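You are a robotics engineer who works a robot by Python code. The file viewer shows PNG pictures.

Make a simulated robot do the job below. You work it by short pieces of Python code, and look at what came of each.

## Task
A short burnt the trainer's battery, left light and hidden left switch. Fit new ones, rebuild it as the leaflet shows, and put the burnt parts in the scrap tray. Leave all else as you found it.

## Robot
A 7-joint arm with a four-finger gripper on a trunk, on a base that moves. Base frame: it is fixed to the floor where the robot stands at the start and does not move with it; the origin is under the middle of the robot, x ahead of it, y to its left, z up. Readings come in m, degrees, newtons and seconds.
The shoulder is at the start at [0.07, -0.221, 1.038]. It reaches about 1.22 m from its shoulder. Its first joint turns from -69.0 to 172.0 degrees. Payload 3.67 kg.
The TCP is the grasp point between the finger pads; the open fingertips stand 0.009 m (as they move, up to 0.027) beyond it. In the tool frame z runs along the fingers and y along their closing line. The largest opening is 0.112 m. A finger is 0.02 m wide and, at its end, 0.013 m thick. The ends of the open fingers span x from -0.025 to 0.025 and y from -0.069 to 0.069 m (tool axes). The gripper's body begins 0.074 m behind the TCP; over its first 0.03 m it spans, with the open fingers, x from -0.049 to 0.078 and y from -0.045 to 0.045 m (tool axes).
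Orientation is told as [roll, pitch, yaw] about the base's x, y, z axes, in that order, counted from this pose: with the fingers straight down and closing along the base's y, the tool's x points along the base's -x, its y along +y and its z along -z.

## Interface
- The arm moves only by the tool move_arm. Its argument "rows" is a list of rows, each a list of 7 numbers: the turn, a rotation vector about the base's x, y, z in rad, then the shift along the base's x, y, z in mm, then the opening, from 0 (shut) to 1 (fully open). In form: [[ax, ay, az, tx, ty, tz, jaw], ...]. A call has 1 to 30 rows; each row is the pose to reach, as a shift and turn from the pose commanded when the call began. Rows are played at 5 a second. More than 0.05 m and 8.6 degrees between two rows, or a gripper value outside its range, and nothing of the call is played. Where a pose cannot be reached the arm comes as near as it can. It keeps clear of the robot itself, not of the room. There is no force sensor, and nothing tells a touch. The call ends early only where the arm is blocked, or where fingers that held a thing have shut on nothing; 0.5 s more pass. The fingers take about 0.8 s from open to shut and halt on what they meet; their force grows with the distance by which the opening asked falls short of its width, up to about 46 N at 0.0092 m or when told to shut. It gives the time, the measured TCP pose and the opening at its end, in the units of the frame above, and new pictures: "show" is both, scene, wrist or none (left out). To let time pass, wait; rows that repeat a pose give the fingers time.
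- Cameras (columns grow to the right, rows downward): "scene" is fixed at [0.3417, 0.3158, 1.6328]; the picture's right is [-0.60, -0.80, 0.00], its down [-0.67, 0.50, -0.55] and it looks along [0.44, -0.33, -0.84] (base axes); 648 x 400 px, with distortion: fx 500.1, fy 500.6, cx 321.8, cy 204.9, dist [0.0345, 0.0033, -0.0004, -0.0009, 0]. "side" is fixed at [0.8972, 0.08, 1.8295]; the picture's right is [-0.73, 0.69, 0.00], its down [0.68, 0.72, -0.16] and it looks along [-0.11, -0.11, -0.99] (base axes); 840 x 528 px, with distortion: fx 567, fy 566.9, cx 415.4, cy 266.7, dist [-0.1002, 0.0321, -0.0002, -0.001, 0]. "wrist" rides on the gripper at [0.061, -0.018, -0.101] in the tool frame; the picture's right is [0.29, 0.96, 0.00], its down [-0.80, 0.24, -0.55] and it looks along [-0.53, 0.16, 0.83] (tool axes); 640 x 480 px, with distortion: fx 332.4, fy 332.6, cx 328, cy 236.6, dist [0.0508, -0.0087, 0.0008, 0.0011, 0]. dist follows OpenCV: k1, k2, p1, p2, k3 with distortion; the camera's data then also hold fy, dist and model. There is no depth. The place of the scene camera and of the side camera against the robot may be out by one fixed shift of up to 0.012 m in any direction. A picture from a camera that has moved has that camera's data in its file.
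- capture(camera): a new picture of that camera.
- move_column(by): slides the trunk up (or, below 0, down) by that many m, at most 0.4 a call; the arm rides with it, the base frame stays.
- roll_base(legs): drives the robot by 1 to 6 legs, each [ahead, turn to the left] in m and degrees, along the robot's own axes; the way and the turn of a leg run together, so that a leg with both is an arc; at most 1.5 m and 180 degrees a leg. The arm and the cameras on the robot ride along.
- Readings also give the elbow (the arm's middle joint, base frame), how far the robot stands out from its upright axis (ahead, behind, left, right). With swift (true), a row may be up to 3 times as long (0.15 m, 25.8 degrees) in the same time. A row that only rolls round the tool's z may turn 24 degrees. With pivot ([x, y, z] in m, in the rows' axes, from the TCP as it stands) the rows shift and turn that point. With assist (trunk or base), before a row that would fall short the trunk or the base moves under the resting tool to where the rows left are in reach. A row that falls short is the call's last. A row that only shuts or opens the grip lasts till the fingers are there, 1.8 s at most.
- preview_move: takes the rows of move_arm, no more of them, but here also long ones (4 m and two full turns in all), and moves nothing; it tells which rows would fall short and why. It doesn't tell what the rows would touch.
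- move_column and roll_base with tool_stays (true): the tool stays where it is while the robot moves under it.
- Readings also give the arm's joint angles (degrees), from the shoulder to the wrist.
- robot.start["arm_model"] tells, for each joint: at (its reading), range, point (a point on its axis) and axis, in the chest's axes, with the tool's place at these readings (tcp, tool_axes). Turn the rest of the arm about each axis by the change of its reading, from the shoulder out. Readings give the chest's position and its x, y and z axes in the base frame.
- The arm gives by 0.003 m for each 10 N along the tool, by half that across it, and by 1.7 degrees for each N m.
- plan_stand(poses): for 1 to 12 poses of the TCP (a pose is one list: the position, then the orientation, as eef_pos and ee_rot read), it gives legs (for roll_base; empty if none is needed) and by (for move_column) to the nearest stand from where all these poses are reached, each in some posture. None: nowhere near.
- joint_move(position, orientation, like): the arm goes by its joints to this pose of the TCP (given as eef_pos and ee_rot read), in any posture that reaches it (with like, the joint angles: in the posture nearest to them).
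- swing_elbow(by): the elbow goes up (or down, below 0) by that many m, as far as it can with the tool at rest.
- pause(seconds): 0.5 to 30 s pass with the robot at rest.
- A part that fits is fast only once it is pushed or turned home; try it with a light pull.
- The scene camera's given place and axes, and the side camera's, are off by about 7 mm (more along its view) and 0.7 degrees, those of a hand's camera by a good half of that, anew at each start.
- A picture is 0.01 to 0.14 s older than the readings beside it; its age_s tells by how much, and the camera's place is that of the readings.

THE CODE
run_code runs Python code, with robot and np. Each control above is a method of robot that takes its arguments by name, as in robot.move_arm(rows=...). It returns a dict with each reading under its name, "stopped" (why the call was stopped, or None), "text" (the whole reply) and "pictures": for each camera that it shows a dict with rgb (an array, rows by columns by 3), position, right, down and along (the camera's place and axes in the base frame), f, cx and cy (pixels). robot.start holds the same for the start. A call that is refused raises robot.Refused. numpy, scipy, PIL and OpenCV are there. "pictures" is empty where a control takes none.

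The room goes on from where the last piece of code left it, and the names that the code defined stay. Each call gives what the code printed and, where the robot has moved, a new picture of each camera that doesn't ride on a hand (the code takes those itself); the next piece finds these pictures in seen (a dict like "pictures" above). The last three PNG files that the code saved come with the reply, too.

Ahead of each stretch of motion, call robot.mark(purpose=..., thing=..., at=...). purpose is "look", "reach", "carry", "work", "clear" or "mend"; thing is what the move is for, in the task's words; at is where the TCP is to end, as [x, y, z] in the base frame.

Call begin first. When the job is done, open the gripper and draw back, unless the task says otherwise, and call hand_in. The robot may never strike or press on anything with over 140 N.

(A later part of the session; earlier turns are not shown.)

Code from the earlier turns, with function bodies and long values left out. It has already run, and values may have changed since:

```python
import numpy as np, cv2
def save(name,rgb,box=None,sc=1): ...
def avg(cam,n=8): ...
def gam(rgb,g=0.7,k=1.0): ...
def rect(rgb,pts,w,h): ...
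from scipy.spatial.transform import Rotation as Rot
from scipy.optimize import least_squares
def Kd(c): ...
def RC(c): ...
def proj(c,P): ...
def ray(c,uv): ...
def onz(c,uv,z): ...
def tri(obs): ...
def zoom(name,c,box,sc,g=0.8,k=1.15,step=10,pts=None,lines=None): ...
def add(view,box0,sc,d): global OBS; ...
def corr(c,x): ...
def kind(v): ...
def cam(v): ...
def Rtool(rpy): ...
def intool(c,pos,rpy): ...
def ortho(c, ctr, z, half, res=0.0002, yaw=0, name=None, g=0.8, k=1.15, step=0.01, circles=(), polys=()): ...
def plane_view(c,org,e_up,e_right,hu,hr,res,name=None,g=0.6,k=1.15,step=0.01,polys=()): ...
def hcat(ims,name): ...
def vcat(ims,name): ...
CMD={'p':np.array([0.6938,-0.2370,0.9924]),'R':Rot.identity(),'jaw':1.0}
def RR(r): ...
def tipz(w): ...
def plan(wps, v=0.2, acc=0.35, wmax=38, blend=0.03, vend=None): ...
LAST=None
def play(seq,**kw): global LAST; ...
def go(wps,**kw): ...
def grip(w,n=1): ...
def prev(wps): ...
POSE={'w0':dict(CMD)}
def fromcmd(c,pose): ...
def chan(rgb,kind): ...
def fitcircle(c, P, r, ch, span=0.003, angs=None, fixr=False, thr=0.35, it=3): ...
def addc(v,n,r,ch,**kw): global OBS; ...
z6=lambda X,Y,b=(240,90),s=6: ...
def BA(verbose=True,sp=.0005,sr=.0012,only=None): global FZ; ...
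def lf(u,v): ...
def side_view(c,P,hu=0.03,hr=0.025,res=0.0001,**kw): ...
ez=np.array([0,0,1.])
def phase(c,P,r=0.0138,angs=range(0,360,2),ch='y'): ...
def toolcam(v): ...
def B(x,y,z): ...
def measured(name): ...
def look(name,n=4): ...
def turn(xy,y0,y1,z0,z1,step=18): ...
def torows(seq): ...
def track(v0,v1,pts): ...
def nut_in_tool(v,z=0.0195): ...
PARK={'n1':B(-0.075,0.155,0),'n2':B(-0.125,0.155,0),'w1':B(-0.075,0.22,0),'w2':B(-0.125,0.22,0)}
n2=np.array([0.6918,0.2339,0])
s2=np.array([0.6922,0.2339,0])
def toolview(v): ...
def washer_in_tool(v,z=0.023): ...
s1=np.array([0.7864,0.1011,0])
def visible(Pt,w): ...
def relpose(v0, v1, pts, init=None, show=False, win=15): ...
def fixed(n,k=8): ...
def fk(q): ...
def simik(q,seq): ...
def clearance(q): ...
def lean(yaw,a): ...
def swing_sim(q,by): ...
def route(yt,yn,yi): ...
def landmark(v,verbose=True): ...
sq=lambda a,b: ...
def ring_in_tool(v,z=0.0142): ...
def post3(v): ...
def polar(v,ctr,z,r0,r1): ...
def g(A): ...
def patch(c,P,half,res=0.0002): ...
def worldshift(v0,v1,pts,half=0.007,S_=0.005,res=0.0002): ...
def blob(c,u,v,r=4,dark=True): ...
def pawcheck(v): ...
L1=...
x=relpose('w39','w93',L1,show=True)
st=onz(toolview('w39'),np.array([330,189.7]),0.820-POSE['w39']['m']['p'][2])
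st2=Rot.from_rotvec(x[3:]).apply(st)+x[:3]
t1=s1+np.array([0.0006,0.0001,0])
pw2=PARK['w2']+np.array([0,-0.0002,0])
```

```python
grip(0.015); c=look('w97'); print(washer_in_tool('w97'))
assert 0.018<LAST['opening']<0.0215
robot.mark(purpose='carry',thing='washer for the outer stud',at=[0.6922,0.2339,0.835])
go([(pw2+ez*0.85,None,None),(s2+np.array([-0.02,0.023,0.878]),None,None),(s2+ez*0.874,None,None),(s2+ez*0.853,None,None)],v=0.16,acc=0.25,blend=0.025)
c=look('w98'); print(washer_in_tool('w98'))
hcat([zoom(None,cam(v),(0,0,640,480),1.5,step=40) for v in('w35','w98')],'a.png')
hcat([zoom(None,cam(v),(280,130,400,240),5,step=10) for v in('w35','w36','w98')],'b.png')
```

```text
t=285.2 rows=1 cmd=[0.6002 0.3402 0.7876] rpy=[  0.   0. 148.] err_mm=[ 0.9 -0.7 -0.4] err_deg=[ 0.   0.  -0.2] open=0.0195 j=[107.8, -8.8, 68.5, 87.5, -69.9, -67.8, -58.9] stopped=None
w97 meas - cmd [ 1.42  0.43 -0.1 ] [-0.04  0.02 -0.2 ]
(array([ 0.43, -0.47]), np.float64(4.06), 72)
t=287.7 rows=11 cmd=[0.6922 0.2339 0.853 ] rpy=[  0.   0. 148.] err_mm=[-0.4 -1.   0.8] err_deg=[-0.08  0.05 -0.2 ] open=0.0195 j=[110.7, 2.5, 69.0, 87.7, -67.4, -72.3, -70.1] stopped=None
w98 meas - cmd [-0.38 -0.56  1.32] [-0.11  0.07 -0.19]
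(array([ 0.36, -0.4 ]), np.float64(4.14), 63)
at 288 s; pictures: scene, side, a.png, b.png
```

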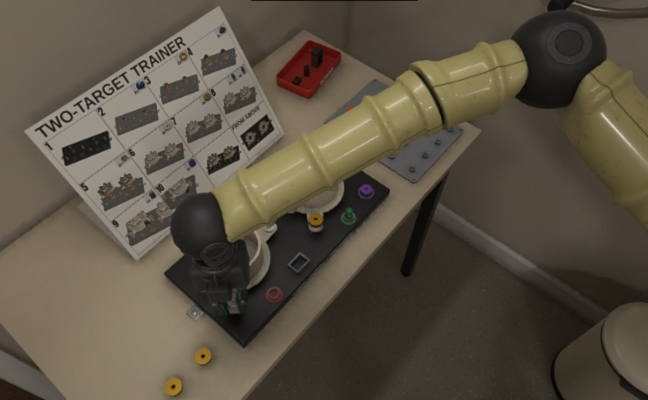

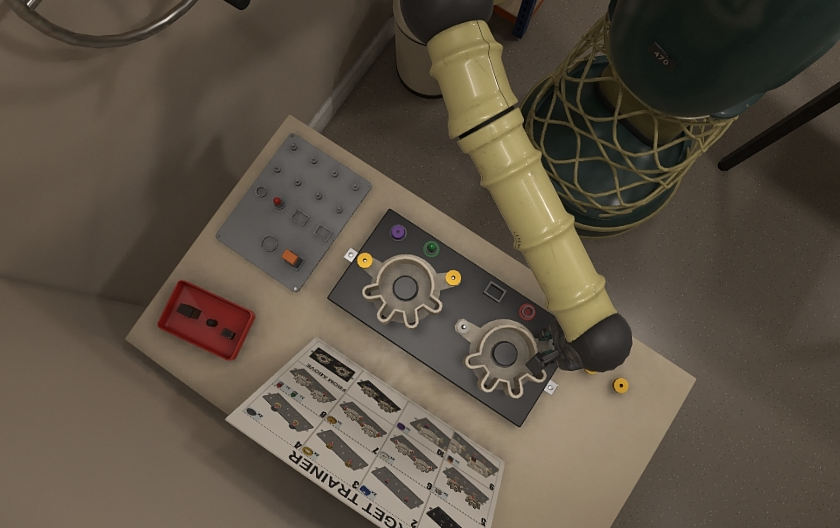

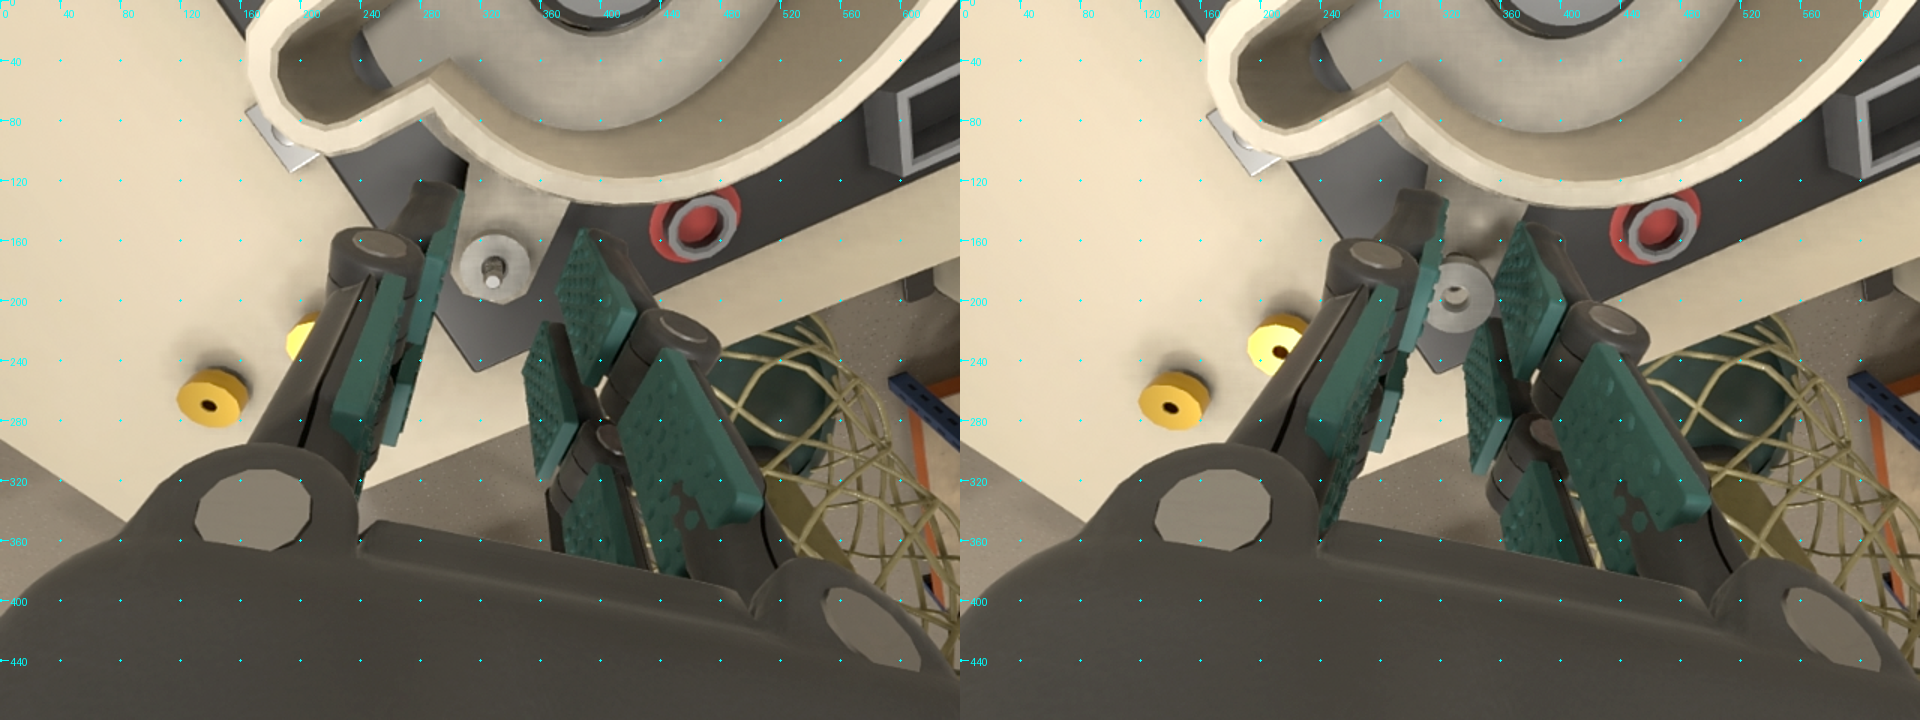

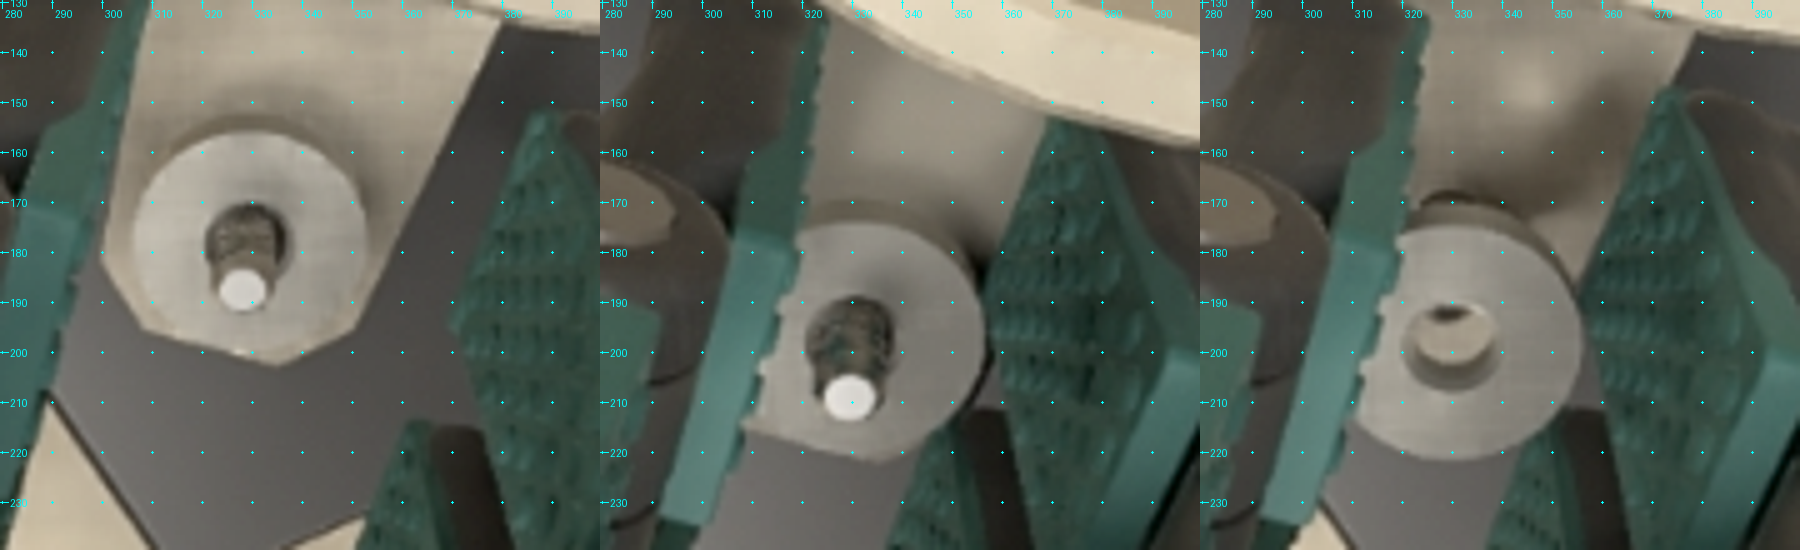

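```python
t2=s2+np.array([0.0001,0.0003,0])
go([(t2+ez*0.850,None,None),(t2+ez*0.8346,None,None)],v=0.03,blend=0.0015)
c=look('w99'); print(washer_in_tool('w99'))
hcat([zoom(None,cam(v),(280,130,400,240),6,step=10) for v in('w36','w99')],'b.png')
for i in range(12,34):
    v='w%d'%i
    if v in POSE: print(v,np.round(POSE[v]['p'],4),np.round(POSE[v]['m']['p'],4),round(POSE[v]['R'].as_euler('xyz',degrees=True)[2],1),round(POSE[v]['jaw']*.112,4),POSE[v]['read']['opening'],POSE[v]['read']['joint angles'],POSE[v]['read']['clock'])
```

```text
t=288.8 rows=4 cmd=[0.6923 0.2342 0.8346] rpy=[  0.   0. 148.] err_mm=[-0.1 -1.  -0.3] err_deg=[ 0.   0.  -0.2] open=0.0195 j=[109.2, 2.3, 68.6, 87.9, -68.9, -71.5, -69.5] stopped=None
w99 meas - cmd [ 0.25 -0.07  0.62] [-0.06  0.05 -0.19]
(array([-0.75, -0.35]), np.float64(3.57), 61)
w12 [0.7861 0.1017 0.895 ] [0.7866 0.1023 0.8952] -77.0 0.036 0.0353 [137.8, -14.0, 21.0, 84.6, -5.2, -51.5, 104.8] 38.1
w13 [0.7864 0.1009 0.8458] [0.7866 0.1014 0.8465] -77.0 0.036 0.0353 [133.8, -13.1, 22.0, 85.2, -9.4, -47.9, 107.5] 39.4
w14 [0.7864 0.1009 0.8458] [0.7863 0.1018 0.8464] -77.0 0.019 0.0253 [133.8, -13.1, 22.0, 85.3, -9.4, -47.8, 107.5] 40.6
w15 [0.7864 0.1009 0.8461] [0.7862 0.1015 0.8467] -47.0 0.019 0.0253 [131.9, -8.8, 27.2, 85.3, -19.3, -49.2, 84.6] 41.8
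w16 [0.7864 0.1009 0.8475] [0.7863 0.1012 0.847 ] 73.0 0.019 0.0256 [120.6, 5.7, 48.5, 85.1, -50.8, -61.0, -16.2] 44.1
w17 [0.7864 0.1009 0.849 ] [0.7873 0.1014 0.8468] -167.0 0.019 0.0256 [110.4, 12.4, 64.5, 85.1, -67.3, -72.3, -128.7] 46.1
w18 [0.7864 0.1009 0.849 ] [0.7862 0.1016 0.8474] -137.0 0.019 0.0256 [108.1, 13.4, 67.9, 85.2, -70.4, -74.6, -157.7] 47.0
w19 [0.7864 0.101  0.8465] [0.7872 0.101  0.8461] -137.0 0.031 0.0307 [108.1, 13.4, 67.7, 85.2, -70.3, -74.5, -157.4] 47.6
w20 [0.7864 0.101  0.8462] [0.7864 0.1011 0.8454] -137.0 0.031 0.0307 [135.0, -16.6, 18.0, 85.2, -1.7, -47.6, 162.5] 52.7
w22 [0.7864 0.101  0.8522] [0.7862 0.1011 0.8487] -137.0 0.019 0.025 [105.7, 14.3, 71.4, 85.3, -73.3, -77.2, -156.7] 60.9
w25 [0.7864 0.101  0.91  ] [0.7864 0.1    0.9103] -17.0 0.019 0.0256 [127.2, 3.9, 45.3, 84.3, -42.2, -62.0, 69.1] 96.0
w26 [0.659  0.3211 0.7935] [0.6589 0.3205 0.7932] 12.9 0.019 0.0256 [119.6, -14.3, 52.2, 82.5, -47.8, -55.7, 60.2] 98.9
w27 [0.659  0.3211 0.7905] [0.6589 0.3216 0.7934] 13.0 0.019 0.0256 [119.6, -14.4, 52.1, 82.5, -47.8, -55.5, 60.2] 99.5
w28 [0.659  0.3211 0.7925] [0.6591 0.3217 0.7931] 13.0 0.036 0.0355 [119.6, -14.4, 52.1, 82.5, -47.7, -55.5, 60.1] 100.4
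w29 [0.6922 0.2336 0.895 ] [0.6928 0.2339 0.8949] -47.0 0.036 0.0355 [133.3, -10.3, 44.0, 87.1, -30.5, -55.1, 104.6] 103.4
w30 [0.6918 0.2339 0.8467] [0.6925 0.2335 0.8475] -122.0 0.019 0.025 [104.0, 4.4, 76.5, 87.9, -75.5, -78.5, -157.7] 109.8
w31 [0.6918 0.2339 0.8474] [0.6917 0.2335 0.8473] -122.0 0.019 0.0252 [103.1, 4.7, 77.8, 88.1, -76.6, -79.5, -157.4] 120.3
w32 [0.6918 0.2339 0.8522] [0.6925 0.2332 0.8514] 133.0 0.019 0.0253 [109.3, 3.0, 70.5, 87.9, -69.2, -73.3, -54.7] 150.5
w33 [0.6918 0.2339 0.91  ] [0.6923 0.2341 0.9104] 148.0 0.019 0.0253 [111.0, 3.9, 74.8, 87.0, -67.9, -78.4, -69.9] 152.4
at 289 s; pictures: scene, side, b.png
```

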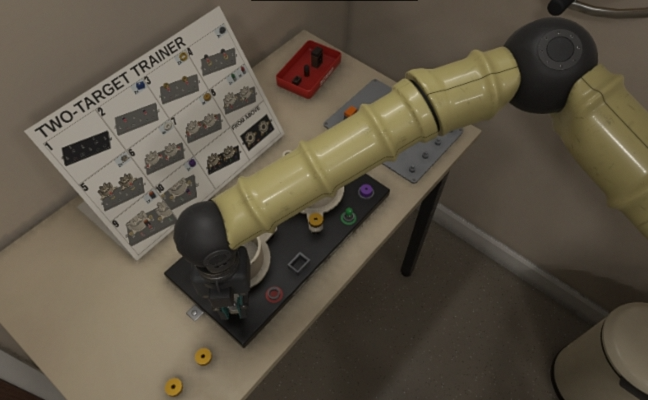

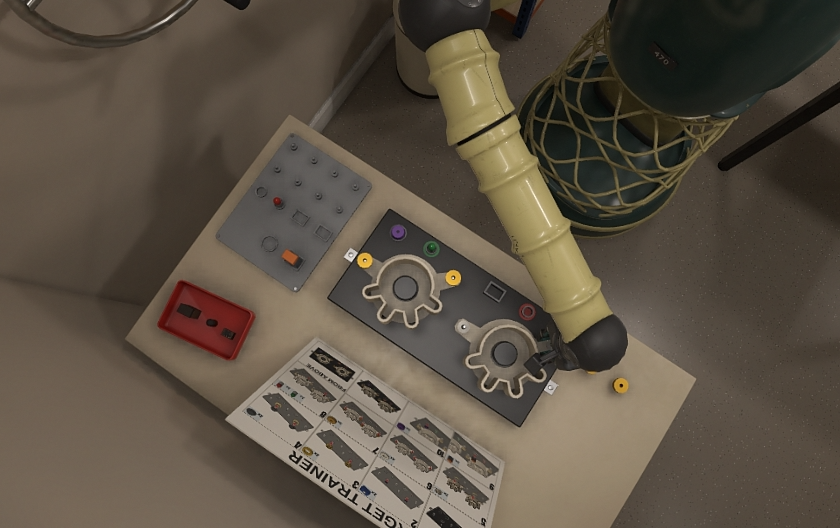

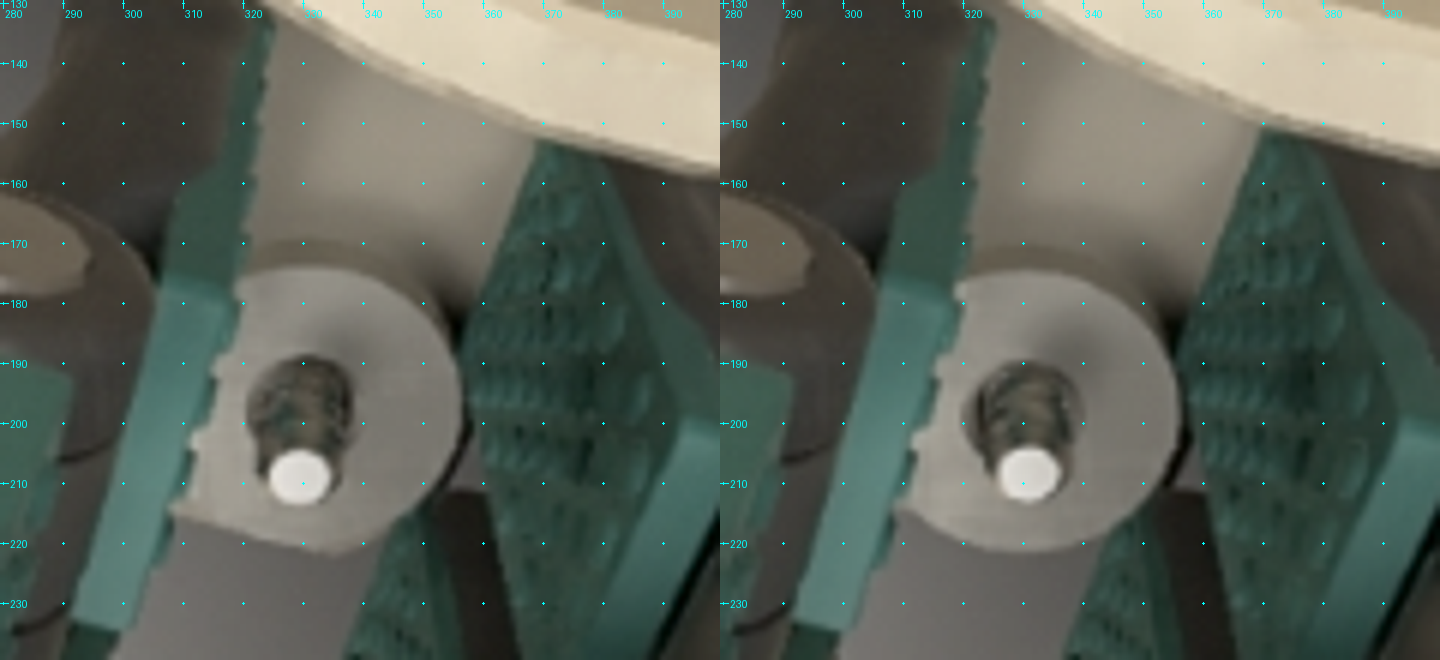

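```python
robot.mark(purpose='clear',thing='washer on the outer stud',at=[0.6923,0.2342,0.875])
grip(0.031); c=look('w100')
pn2=np.array([0.6443,0.3847,0])
robot.mark(purpose='reach',thing='nut for the outer stud',at=[0.6443,0.3847,0.7932])
go([(t2+ez*0.876,None,None),(pn2+ez*0.845,238,0.036),(pn2+ez*0.7932,None,None)],v=0.16,acc=0.3,blend=0.018,wmax=40)
c=look('w101'); print(nut_in_tool('w34'),nut_in_tool('w101'),nut_in_tool('w30'),nut_in_tool('w31'),nut_in_tool('w33'))
hcat([zoom(None,cam(v),(240,110,440,270),3,step=20) for v in('w100','w34','w101')],'a.png')
```

```text
t=289.4 rows=1 cmd=[0.6923 0.2342 0.8346] rpy=[  0.   0. 148.] err_mm=[ 0.  -1.3 -0.4] err_deg=[ 0.   0.  -0.2] open=0.0309 j=[109.2, 2.4, 68.6, 87.8, -68.9, -71.5, -69.5] stopped=None
w100 meas - cmd [ 0.34 -0.37  0.52] [-0.06  0.05 -0.18]
t=293.2 rows=17 cmd=[0.6443 0.3847 0.7932] rpy=[   0.    0. -122.] err_mm=[ 0.6 -1.   1.2] err_deg=[ 0.  -0.  -0.1] open=0.0337 j=[99.5, -11.8, 76.2, 75.5, -76.7, -77.4, -153.1] stopped=None
w101 meas - cmd [ 0.79 -0.93  0.71] [-0.01  0.04 -0.17]
(array([1.32, 0.27]), np.float64(13.87), np.float64(29.1)) (array([-0.39, -0.95]), np.float64(13.59), np.float64(30.0)) (array([-0.46, -0.3 ]), np.float64(13.5), np.float64(28.7)) (array([-0.59, -0.31]), np.float64(13.51), np.float64(29.0)) (array([ 0.2 , -0.05]), np.float64(13.63), np.float64(29.1))
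at 293 s; pictures: scene, side, a.png
```

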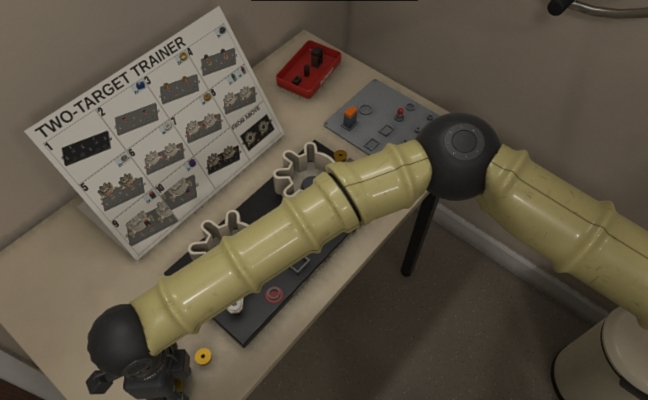

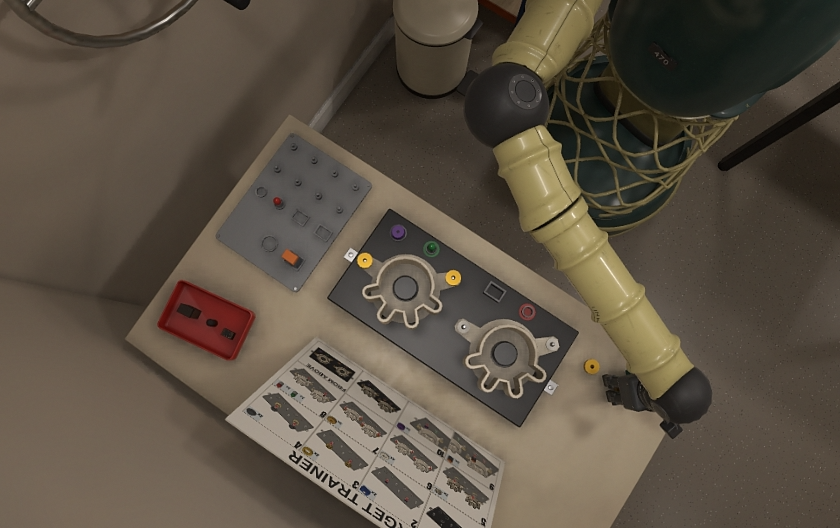

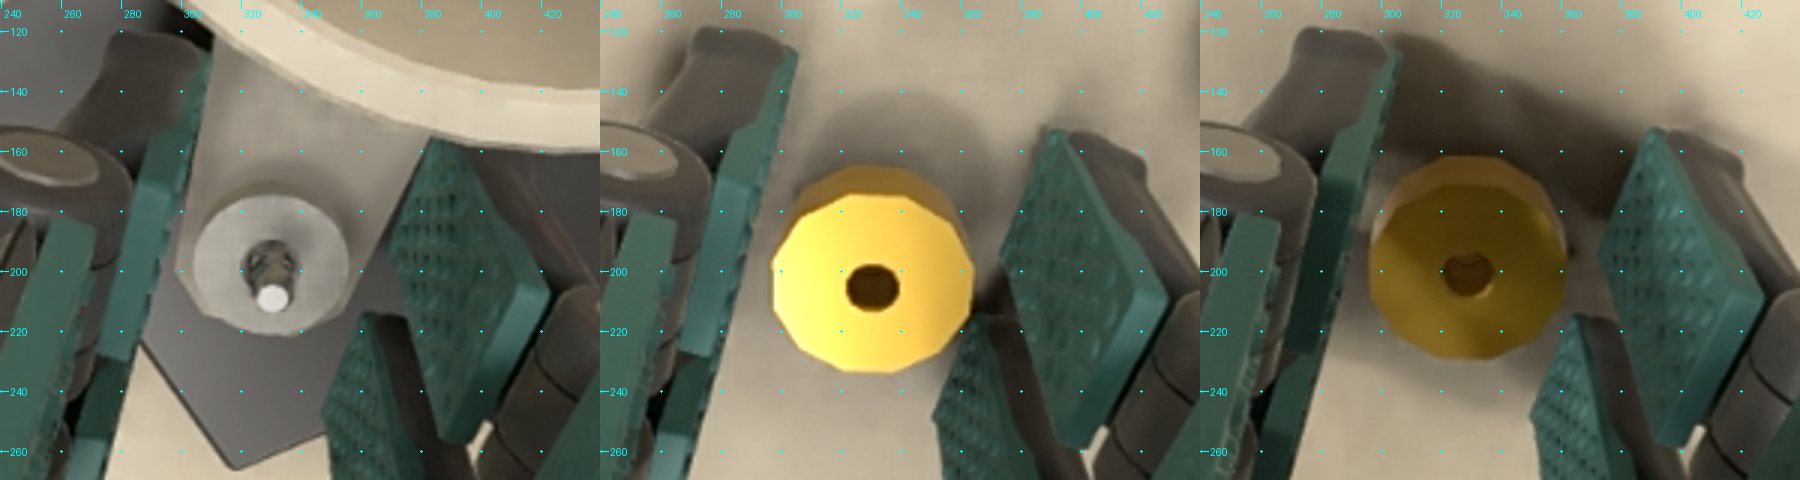

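```python
grip(0.019); c=look('w102'); print(nut_in_tool('w102'))
assert 0.024<LAST['opening']<0.027
robot.mark(purpose='carry',thing='nut for the outer stud',at=[0.6918,0.2339,0.8495])
go([(pn2+ez*0.845,None,None),(n2+np.array([-0.009,0.028,0.884]),None,None),(n2+ez*0.882,None,None),(n2+ez*0.861,None,None)],v=0.16,acc=0.25,blend=0.025)
c=look('w103'); print(nut_in_tool('w103'))
hcat([zoom(None,cam(v),(0,0,640,480),1.5,step=40) for v in('w30','w103')],'a.png')
hcat([zoom(None,cam(v),(280,130,400,240),5,step=10) for v in('w30','w31','w103')],'b.png')
```

```text
t=293.7 rows=1 cmd=[0.6443 0.3847 0.7932] rpy=[   0.    0. -122.] err_mm=[ 0.8 -1.1  1.1] err_deg=[ 0.  -0.  -0.1] open=0.0254 j=[99.5, -11.8, 76.2, 75.5, -76.7, -77.4, -153.1] stopped=None
w102 meas - cmd [ 0.99 -0.98  0.61] [-0.01  0.04 -0.17]
(array([-0.3 , -0.07]), np.float64(13.5), np.float64(28.5))
t=296.2 rows=11 cmd=[0.6918 0.2339 0.861 ] rpy=[   0.    0. -122.] err_mm=[ 1.4 -2.9  1. ] err_deg=[-0.08  0.05 -0.1 ] open=0.0254 j=[104.3, 4.6, 77.7, 87.7, -75.0, -79.9, -157.6] stopped=None
w103 meas - cmd [ 0.64 -1.58  0.24] [-0.06  0.07 -0.13]
(array([-0.27, -0.15]), np.float64(13.56), np.float64(29.4))
at 296 s; pictures: scene, side, a.png, b.png
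```

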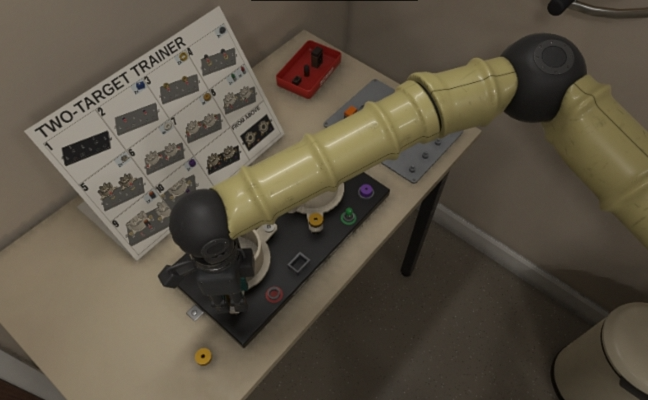

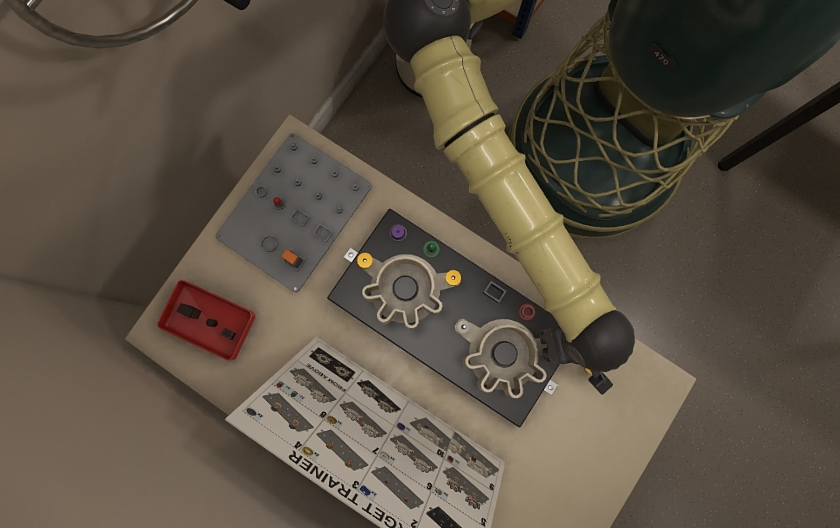

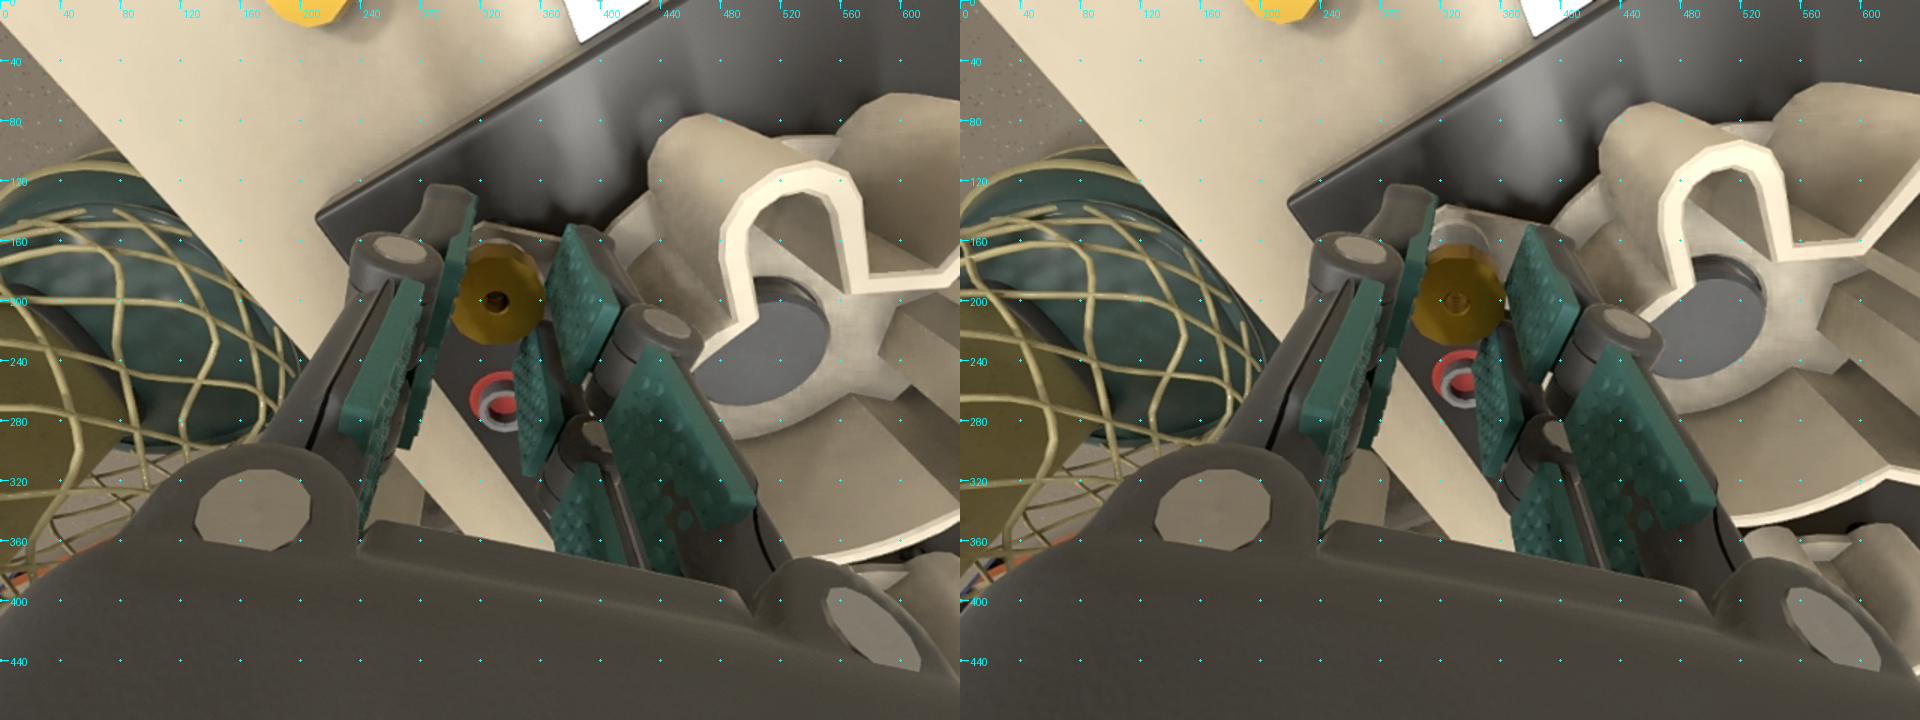

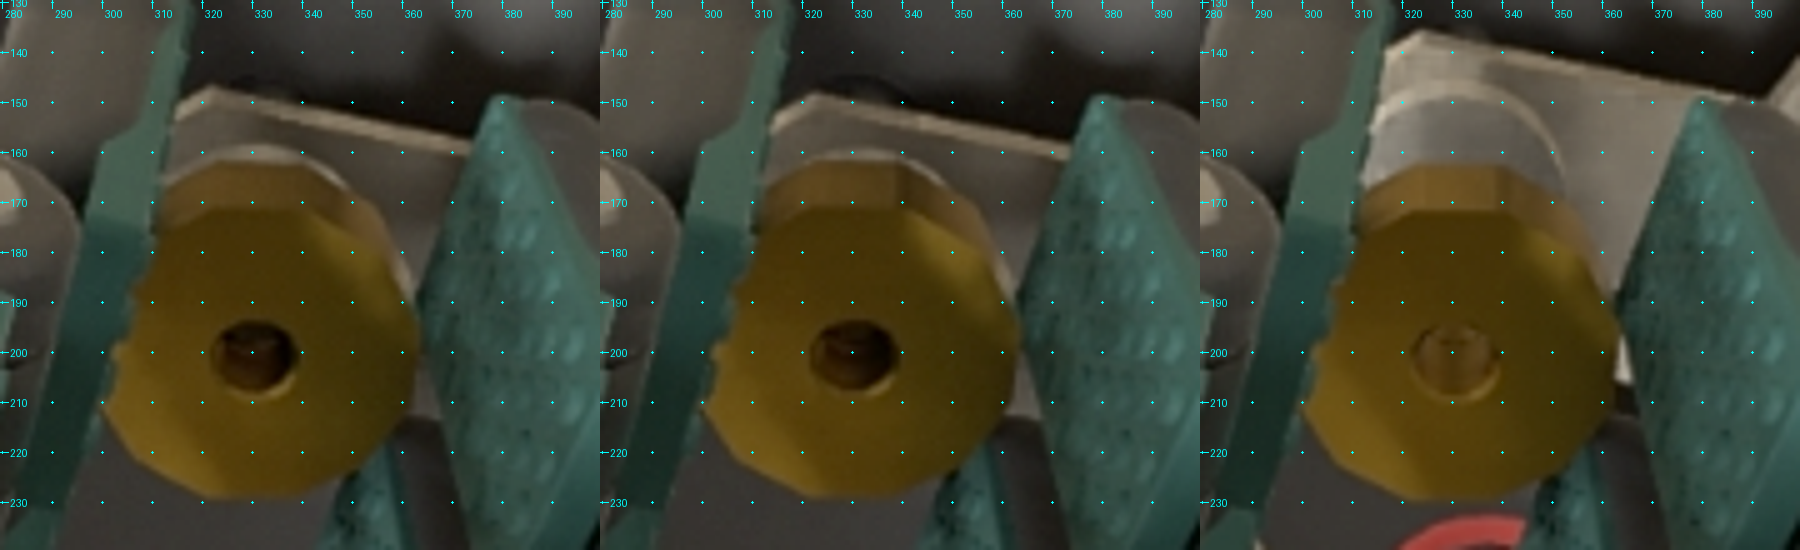

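```python
import io,contextlib
def truepose(v0,v1,pts,half=0.006,show=False):
    with contextlib.redirect_stdout(io.StringIO()): o=worldshift(v0,v1,pts,half=half)
    c1=cam(v1); o=[a for a in o if a[2]>0.7]; P=np.array([a[0] for a in o]); U=proj(c1,P+np.array([[*a[1],0] for a in o])); m=POSE[v1]['m']['p']
    f=lambda x:np.r_[((proj(c1,Rot.from_rotvec(x[3:]).apply(P-m)+m+x[:3])-U)/.4).ravel(),x[3:]/np.radians(0.12)]
    r=least_squares(f,np.zeros(6),x_scale=.001,loss='soft_l1'); t=m-r.x[:3]
    if show: print(np.round(r.fun[:-3]*.4,1))
    print(v1,'true tcp',np.round(t,4),'minus',v0,np.round((t-POSE[v0]['m']['p'])*1000,2),'rot',np.round(np.degrees(r.x[3:]),2),len(o),round(r.cost,1)); return t
L2=[(212,144,0.7812),(388,27,0.761),(318,256,0.7812),(205,16,0.774),(577,193,0.856),(545,108,0.856),(490,140,0.856),(470,77,0.8068),(595,63,0.8068),(322,148,0.8068),(448,2,0.7812)]
truepose('w30','w31',L2); t=truepose('w30','w103',L2,show=True)
print(POSE['w30']['m']['R'].as_euler('xyz',degrees=True),POSE['w103']['m']['R'].as_euler('xyz',degrees=True))
P,r,k,e=fitcircle(cam('w103'),n2+ez*0.8068,0.011,'l',angs=range(-10,95,5),span=0.002,fixr=True); print(P,P-POSE['w103']['m']['p'])
```

```text
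w31 true tcp [0.6923 0.2339 0.8482] minus w30 [-0.17  0.31  0.75] rot [ 0.3   0.14 -0.05] 11 12.2
[-0.   0.3  0.7  0.8  0.1  1.1  0.2 -0.2  0.1  0.8 -0.2 -0.1 -1.3 -0.3 -1.  -0.4  4.4 -1.8]
w103 true tcp [0.6921 0.2329 0.8613] minus w30 [-0.37 -0.69 13.84] rot [ 0.07  0.06 -0.07] 9 25.3
[   0.1454   -0.0254 -121.8379] [  -0.024    -0.0879 -122.128 ]
[0.6927 0.2338 0.8068] [ 0.0003  0.0014 -0.0544]
at 296 s; pictures: none, as the robot has not moved
```

```python
m2=n2+np.array([0.0002,0.0008,0])
go([(m2+ez*0.858,None,None),(m2+ez*0.8487,None,None)],v=0.02,blend=0.001)
c=look('w104'); print(nut_in_tool('w104')); t=truepose('w30','w104',L2,show=True)
hcat([zoom(None,cam(v),(280,130,400,240),6,step=10) for v in('w31','w104')],'b.png')
prev([(m2+ez*0.848,y) for y in(178,118,58,-2,-62,-92,-107,-122)])
print(np.round(simik(LAST['joint angles'],[(m2+ez*0.848,RR(y),0) for y in np.arange(223,-123,-15)])[-3:],1))
```

```text
t=297.2 rows=4 cmd=[0.692  0.2347 0.8487] rpy=[   0.    0. -122.] err_mm=[ 1.1 -0.9  0.8] err_deg=[ 0.  -0.  -0.1] open=0.0254 j=[103.8, 4.4, 76.9, 87.8, -75.4, -79.0, -157.5] stopped=None
w104 meas - cmd [ 0.91 -0.31  0.93] [-0.05  0.   -0.2 ]
(array([-0.28, -0.18]), np.float64(13.58), np.float64(29.4))
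[-0.2  0.7  0.6  0.3 -0.   1.2  0.2 -0.1 -0.1  0.6 -0.5 -0.1  0.1 -0.2 -0.7 -0.3 -0.1 -0.3  0.4  0.2  2.4 -0.6]
w104 true tcp [0.6921 0.2337 0.8492] minus w30 [-0.37  0.11  1.74] rot [ 0.12  0.1  -0.13] 11 14.9
every row is in reach
[[135.4 -17.5  35.2  87.8 -18.  -47.9 141.1]
 [137.  -19.7  32.7  87.8 -12.7 -47.1 152.3]
 [138.5 -22.   30.3  87.9  -7.3 -46.6 163.4]]
at 297 s; pictures: scene, side, b.png
```

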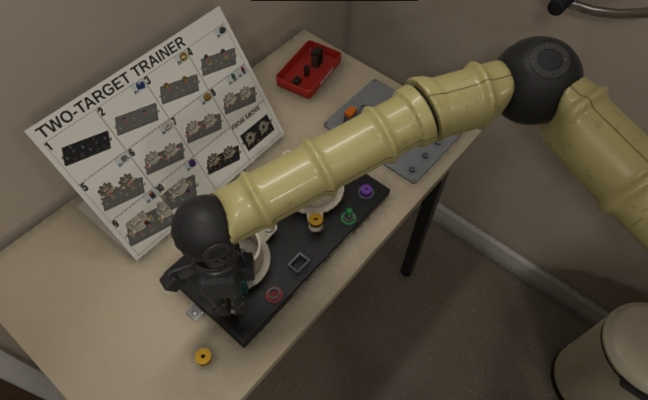

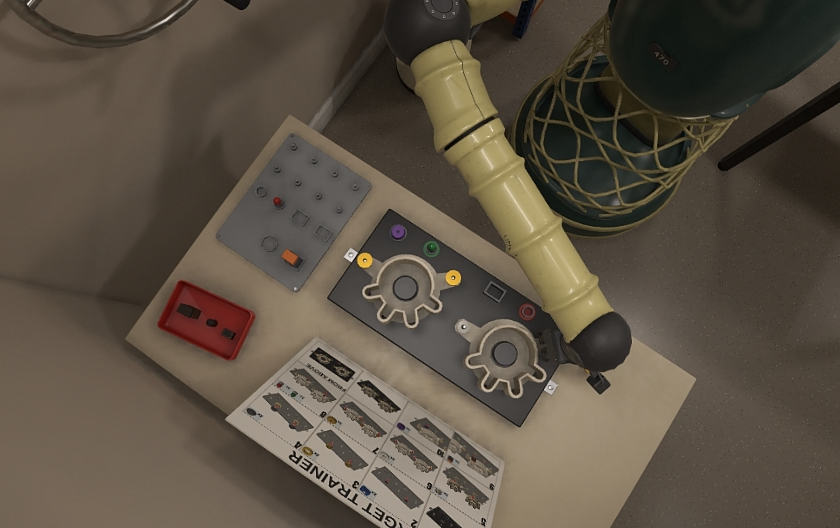

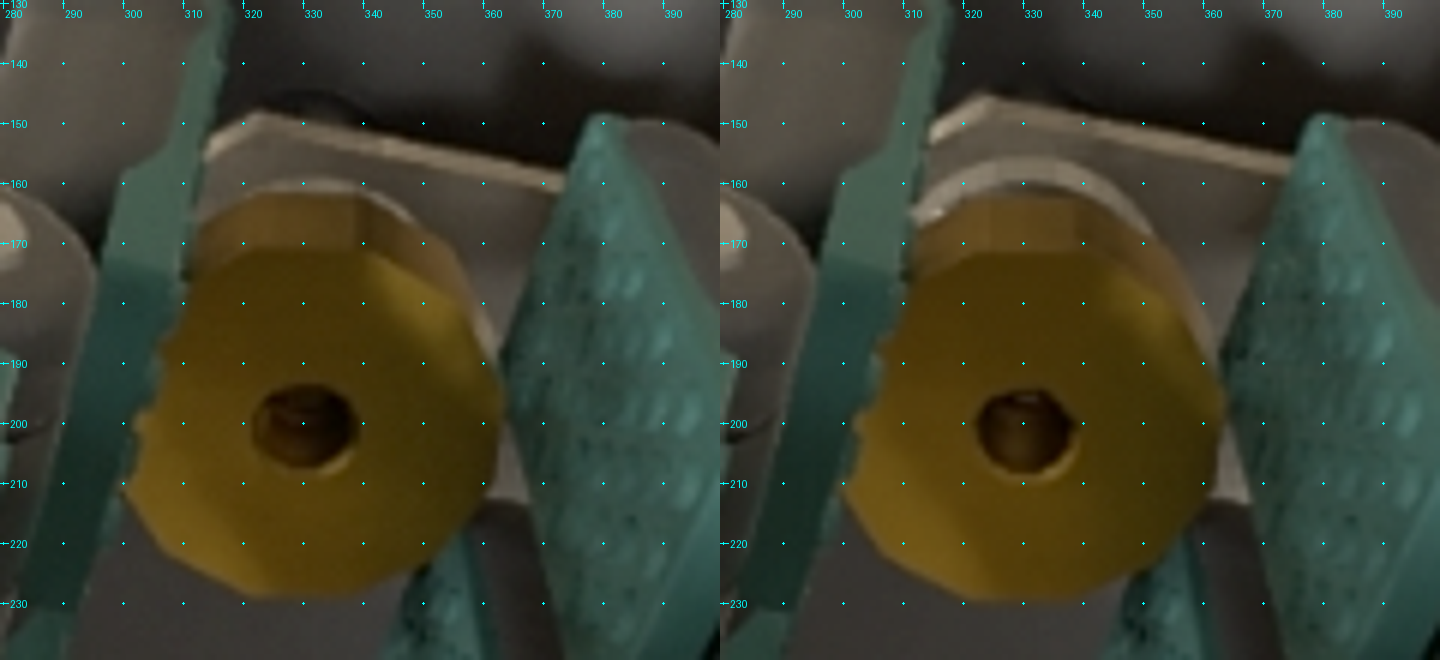

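```python
robot.mark(purpose='work',thing='screw on the outer nut',at=[0.6919,0.2342,0.846])
m2=n2+np.array([0.0001,0.0003,0])
turn(m2,238,-122,0.8480,0.8472,step=17)
c=look('w105'); print(nut_in_tool('w105')); t=truepose('w30','w105',L2); truepose('w104','w105',L2); print(LAST['text'])
hcat([zoom(None,cam(v),(280,130,400,240),6,step=10) for v in('w104','w105')],'b.png')
```

```text
t=302.2 rows=23 cmd=[0.6919 0.2342 0.8472] rpy=[   0.    0. -122.] err_mm=[ 0.  -0.5  0.8] err_deg=[ 0.19  0.12 -0.1 ] open=0.0254 j=[135.0, -16.8, 35.8, 87.9, -19.4, -48.1, 172.1] stopped=None
w105 meas - cmd [ 0.33 -0.15  1.26] [ 0.09  0.04 -0.09]
(array([ 0.04, -0.1 ]), np.float64(13.6), np.float64(29.6))
w105 true tcp [0.6921 0.2336 0.8479] minus w30 [-0.35  0.08  0.39] rot [ 0.11  0.1  -0.14] 11 9.8
w105 true tcp [0.693  0.2343 0.8481] minus w104 [ 0.06 -0.05 -1.48] rot [-0.04  0.03  0.  ] 11 5.0
clock: 302.2
eef_pos: [0.6919, 0.2337, 0.848]
ee_rot: [-0.2, 0.1, -122.1]
opening: 0.0254
joint angles: [135.0, -16.8, 35.8, 87.9, -19.4, -48.1, 172.1]
elbow: [0.4396, -0.0506, 1.3645]
joints allow a turn about the tool's z of: [0.0, -360.0]
trunk travel left (down, up): [-0.486, 0.354]
robot x, y, heading: [-0.001, -0.0004, 0.0]
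stands out: [0.761, 0.28, 0.317, 0.305]
chest position: [-0.0002, -0.0005, 1.0379]
chest axes: [[1.0, 0.0001, 0.0], [-0.0001, 1.0, 0.0002], [0.0, -0.0002, 1.0]]
at 302 s; pictures: scene, side, b.png
```

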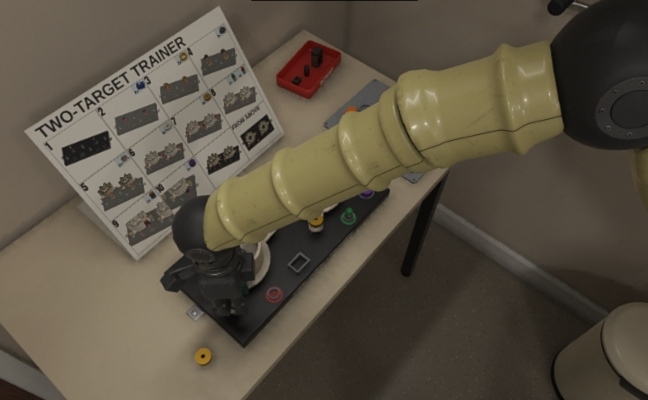

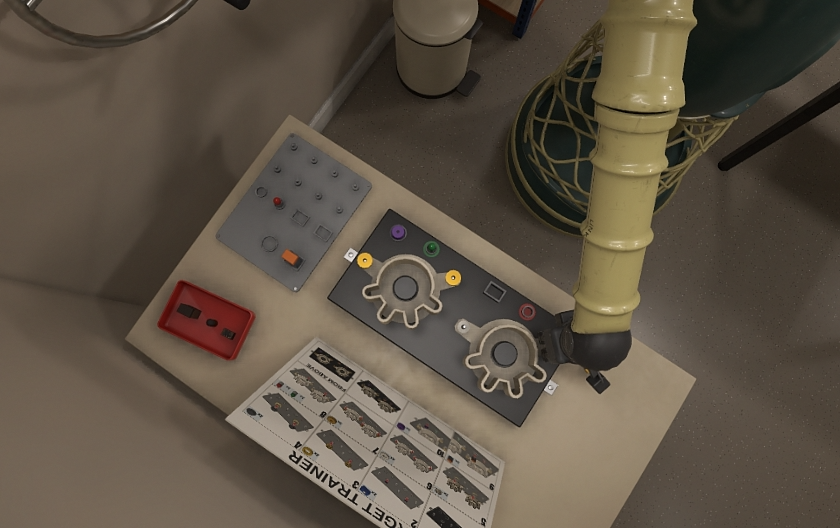

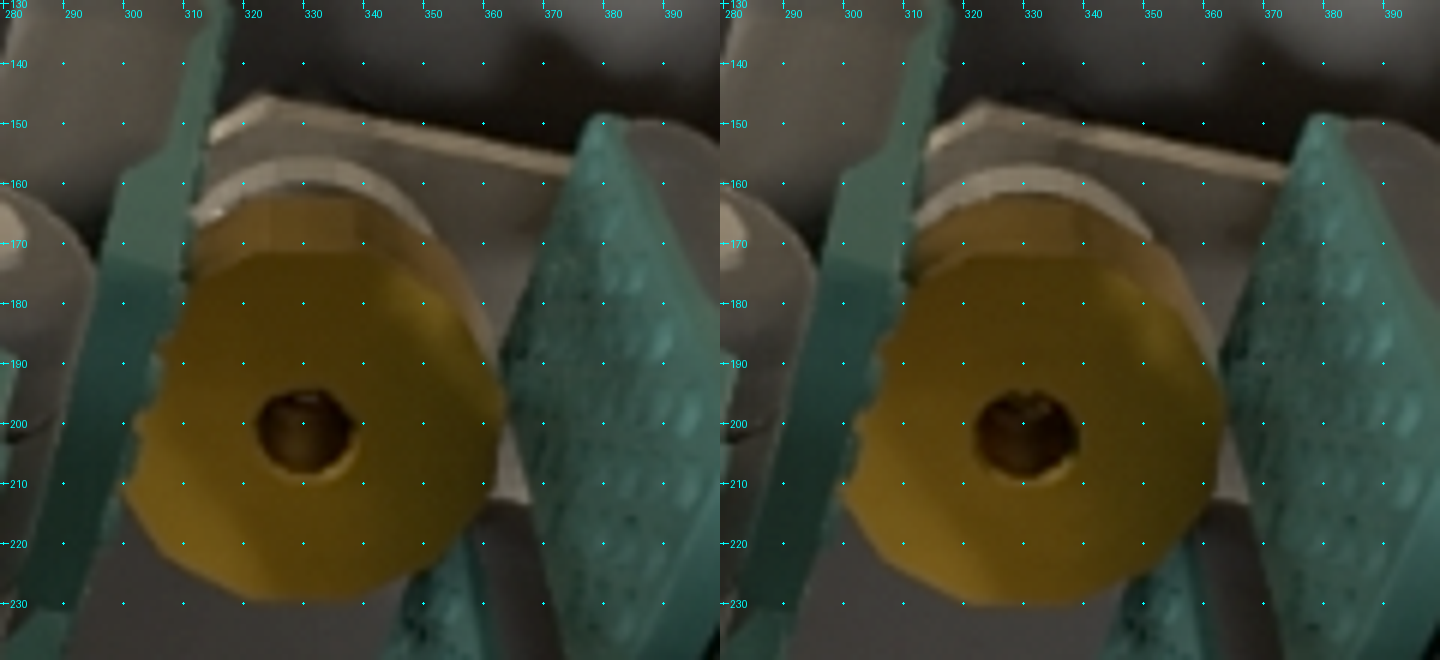

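```python
def rewind(xy,y0,y1,z):
    grip(0.031); turn(xy,y0,y1,CMD['p'][2],z,step=18); grip(0.019)
rewind(m2,-122,238,0.8478)
c=look('w106'); print(nut_in_tool('w106')); truepose('w30','w106',L2)
turn(m2,238,-92,0.8478,0.8468,step=17)
c=look('w107'); print(nut_in_tool('w107'))
rewind(m2,-92,238,0.8472)
c=look('w108'); print(nut_in_tool('w108')); truepose('w30','w108',L2)
turn(m2,238,-92,0.8472,0.8462,step=17)
c=look('w109'); print(nut_in_tool('w109'))
hcat([zoom(None,cam(v),(290,135,380,240),5,step=10) for v in('w30','w106','w108','w109')],'b.png')
```

```text
t=302.8 rows=1 cmd=[0.6919 0.2342 0.8472] rpy=[   0.    0. -122.] err_mm=[ 0.2 -1.1 -0.3] err_deg=[ 0.14  0.03 -0.2 ] open=0.0311 j=[134.9, -16.8, 35.8, 87.9, -19.3, -48.0, 172.1] stopped=None
t=307.4 rows=21 cmd=[0.6919 0.2342 0.8478] rpy=[   0.    0. -122.] err_mm=[ 0.7 -1.   1. ] err_deg=[ 0.12 -0.19 -0.  ] open=0.0314 j=[101.9, 4.9, 79.1, 88.0, -77.8, -80.6, -157.1] stopped=None
t=308.1 rows=1 cmd=[0.6919 0.2342 0.8478] rpy=[   0.    0. -122.] err_mm=[ 0.4 -0.7  0.6] err_deg=[ 0.12 -0.19  0.1 ] open=0.0251 j=[102.0, 4.9, 79.0, 88.1, -77.8, -80.5, -157.0] stopped=None
w106 meas - cmd [ 0.4  -1.12  0.83] [ 0.09 -0.17  0.06]
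(array([ 0.27, -0.03]), np.float64(13.69), np.float64(16.9))
w106 true tcp [0.6923 0.2335 0.8482] minus w30 [-0.11 -0.1   0.68] rot [ 0.01 -0.01 -0.01] 5 0.5
t=312.8 rows=21 cmd=[0.6919 0.2342 0.8468] rpy=[  0.   0. -92.] err_mm=[-0.7  0.4  0.5] err_deg=[ 0.   0.  -0.3] open=0.0251 j=[131.1, -12.2, 41.5, 87.9, -30.8, -50.9, 150.0] stopped=None
w107 meas - cmd [-0.6  -0.18  0.7 ] [ 0.01  0.   -0.24]
(array([0.41, 0.07]), np.float64(13.68), np.float64(16.6))
t=313.3 rows=1 cmd=[0.6919 0.2342 0.8468] rpy=[  0.   0. -92.] err_mm=[-0.1  0.3  1.3] err_deg=[ 0.   0.  -0.4] open=0.031 j=[131.1, -12.3, 41.5, 88.0, -30.7, -50.7, 150.1] stopped=None
t=317.7 rows=20 cmd=[0.6919 0.2342 0.8472] rpy=[   0.    0. -122.] err_mm=[-2.2 -0.1  1. ] err_deg=[-0.28 -0.06  0.1 ] open=0.0314 j=[101.8, 4.8, 79.1, 87.8, -77.7, -81.0, -157.2] stopped=None
t=318.5 rows=1 cmd=[0.6919 0.2342 0.8472] rpy=[   0.    0. -122.] err_mm=[-2.  -0.1  0.6] err_deg=[-0.28 -0.06  0.1 ] open=0.0255 j=[101.8, 4.7, 79.1, 87.7, -77.7, -81.0, -157.3] stopped=None
w108 meas - cmd [-1.04  0.75  0.59] [-0.17  0.    0.07]
(array([ 0.45, -0.14]), np.float64(13.63), np.float64(8.3))
w108 true tcp [0.6927 0.2338 0.8476] minus w30 [0.26 0.23 0.14] rot [ 0.04 -0.1  -0.03] 6 2.9
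t=323.1 rows=21 cmd=[0.6919 0.2342 0.8462] rpy=[  0.   0. -92.] err_mm=[0.3 0.1 0.2] err_deg=[-0.31 -0.29  0.1 ] open=0.0251 j=[130.4, -11.7, 42.5, 87.8, -32.9, -51.5, 151.3] stopped=None
w109 meas - cmd [-0.1  -0.6   0.21] [-0.24 -0.22  0.07]
(array([0.67, 0.17]), np.float64(13.66), np.float64(17.1))
at 323 s; pictures: scene, side, b.png
```

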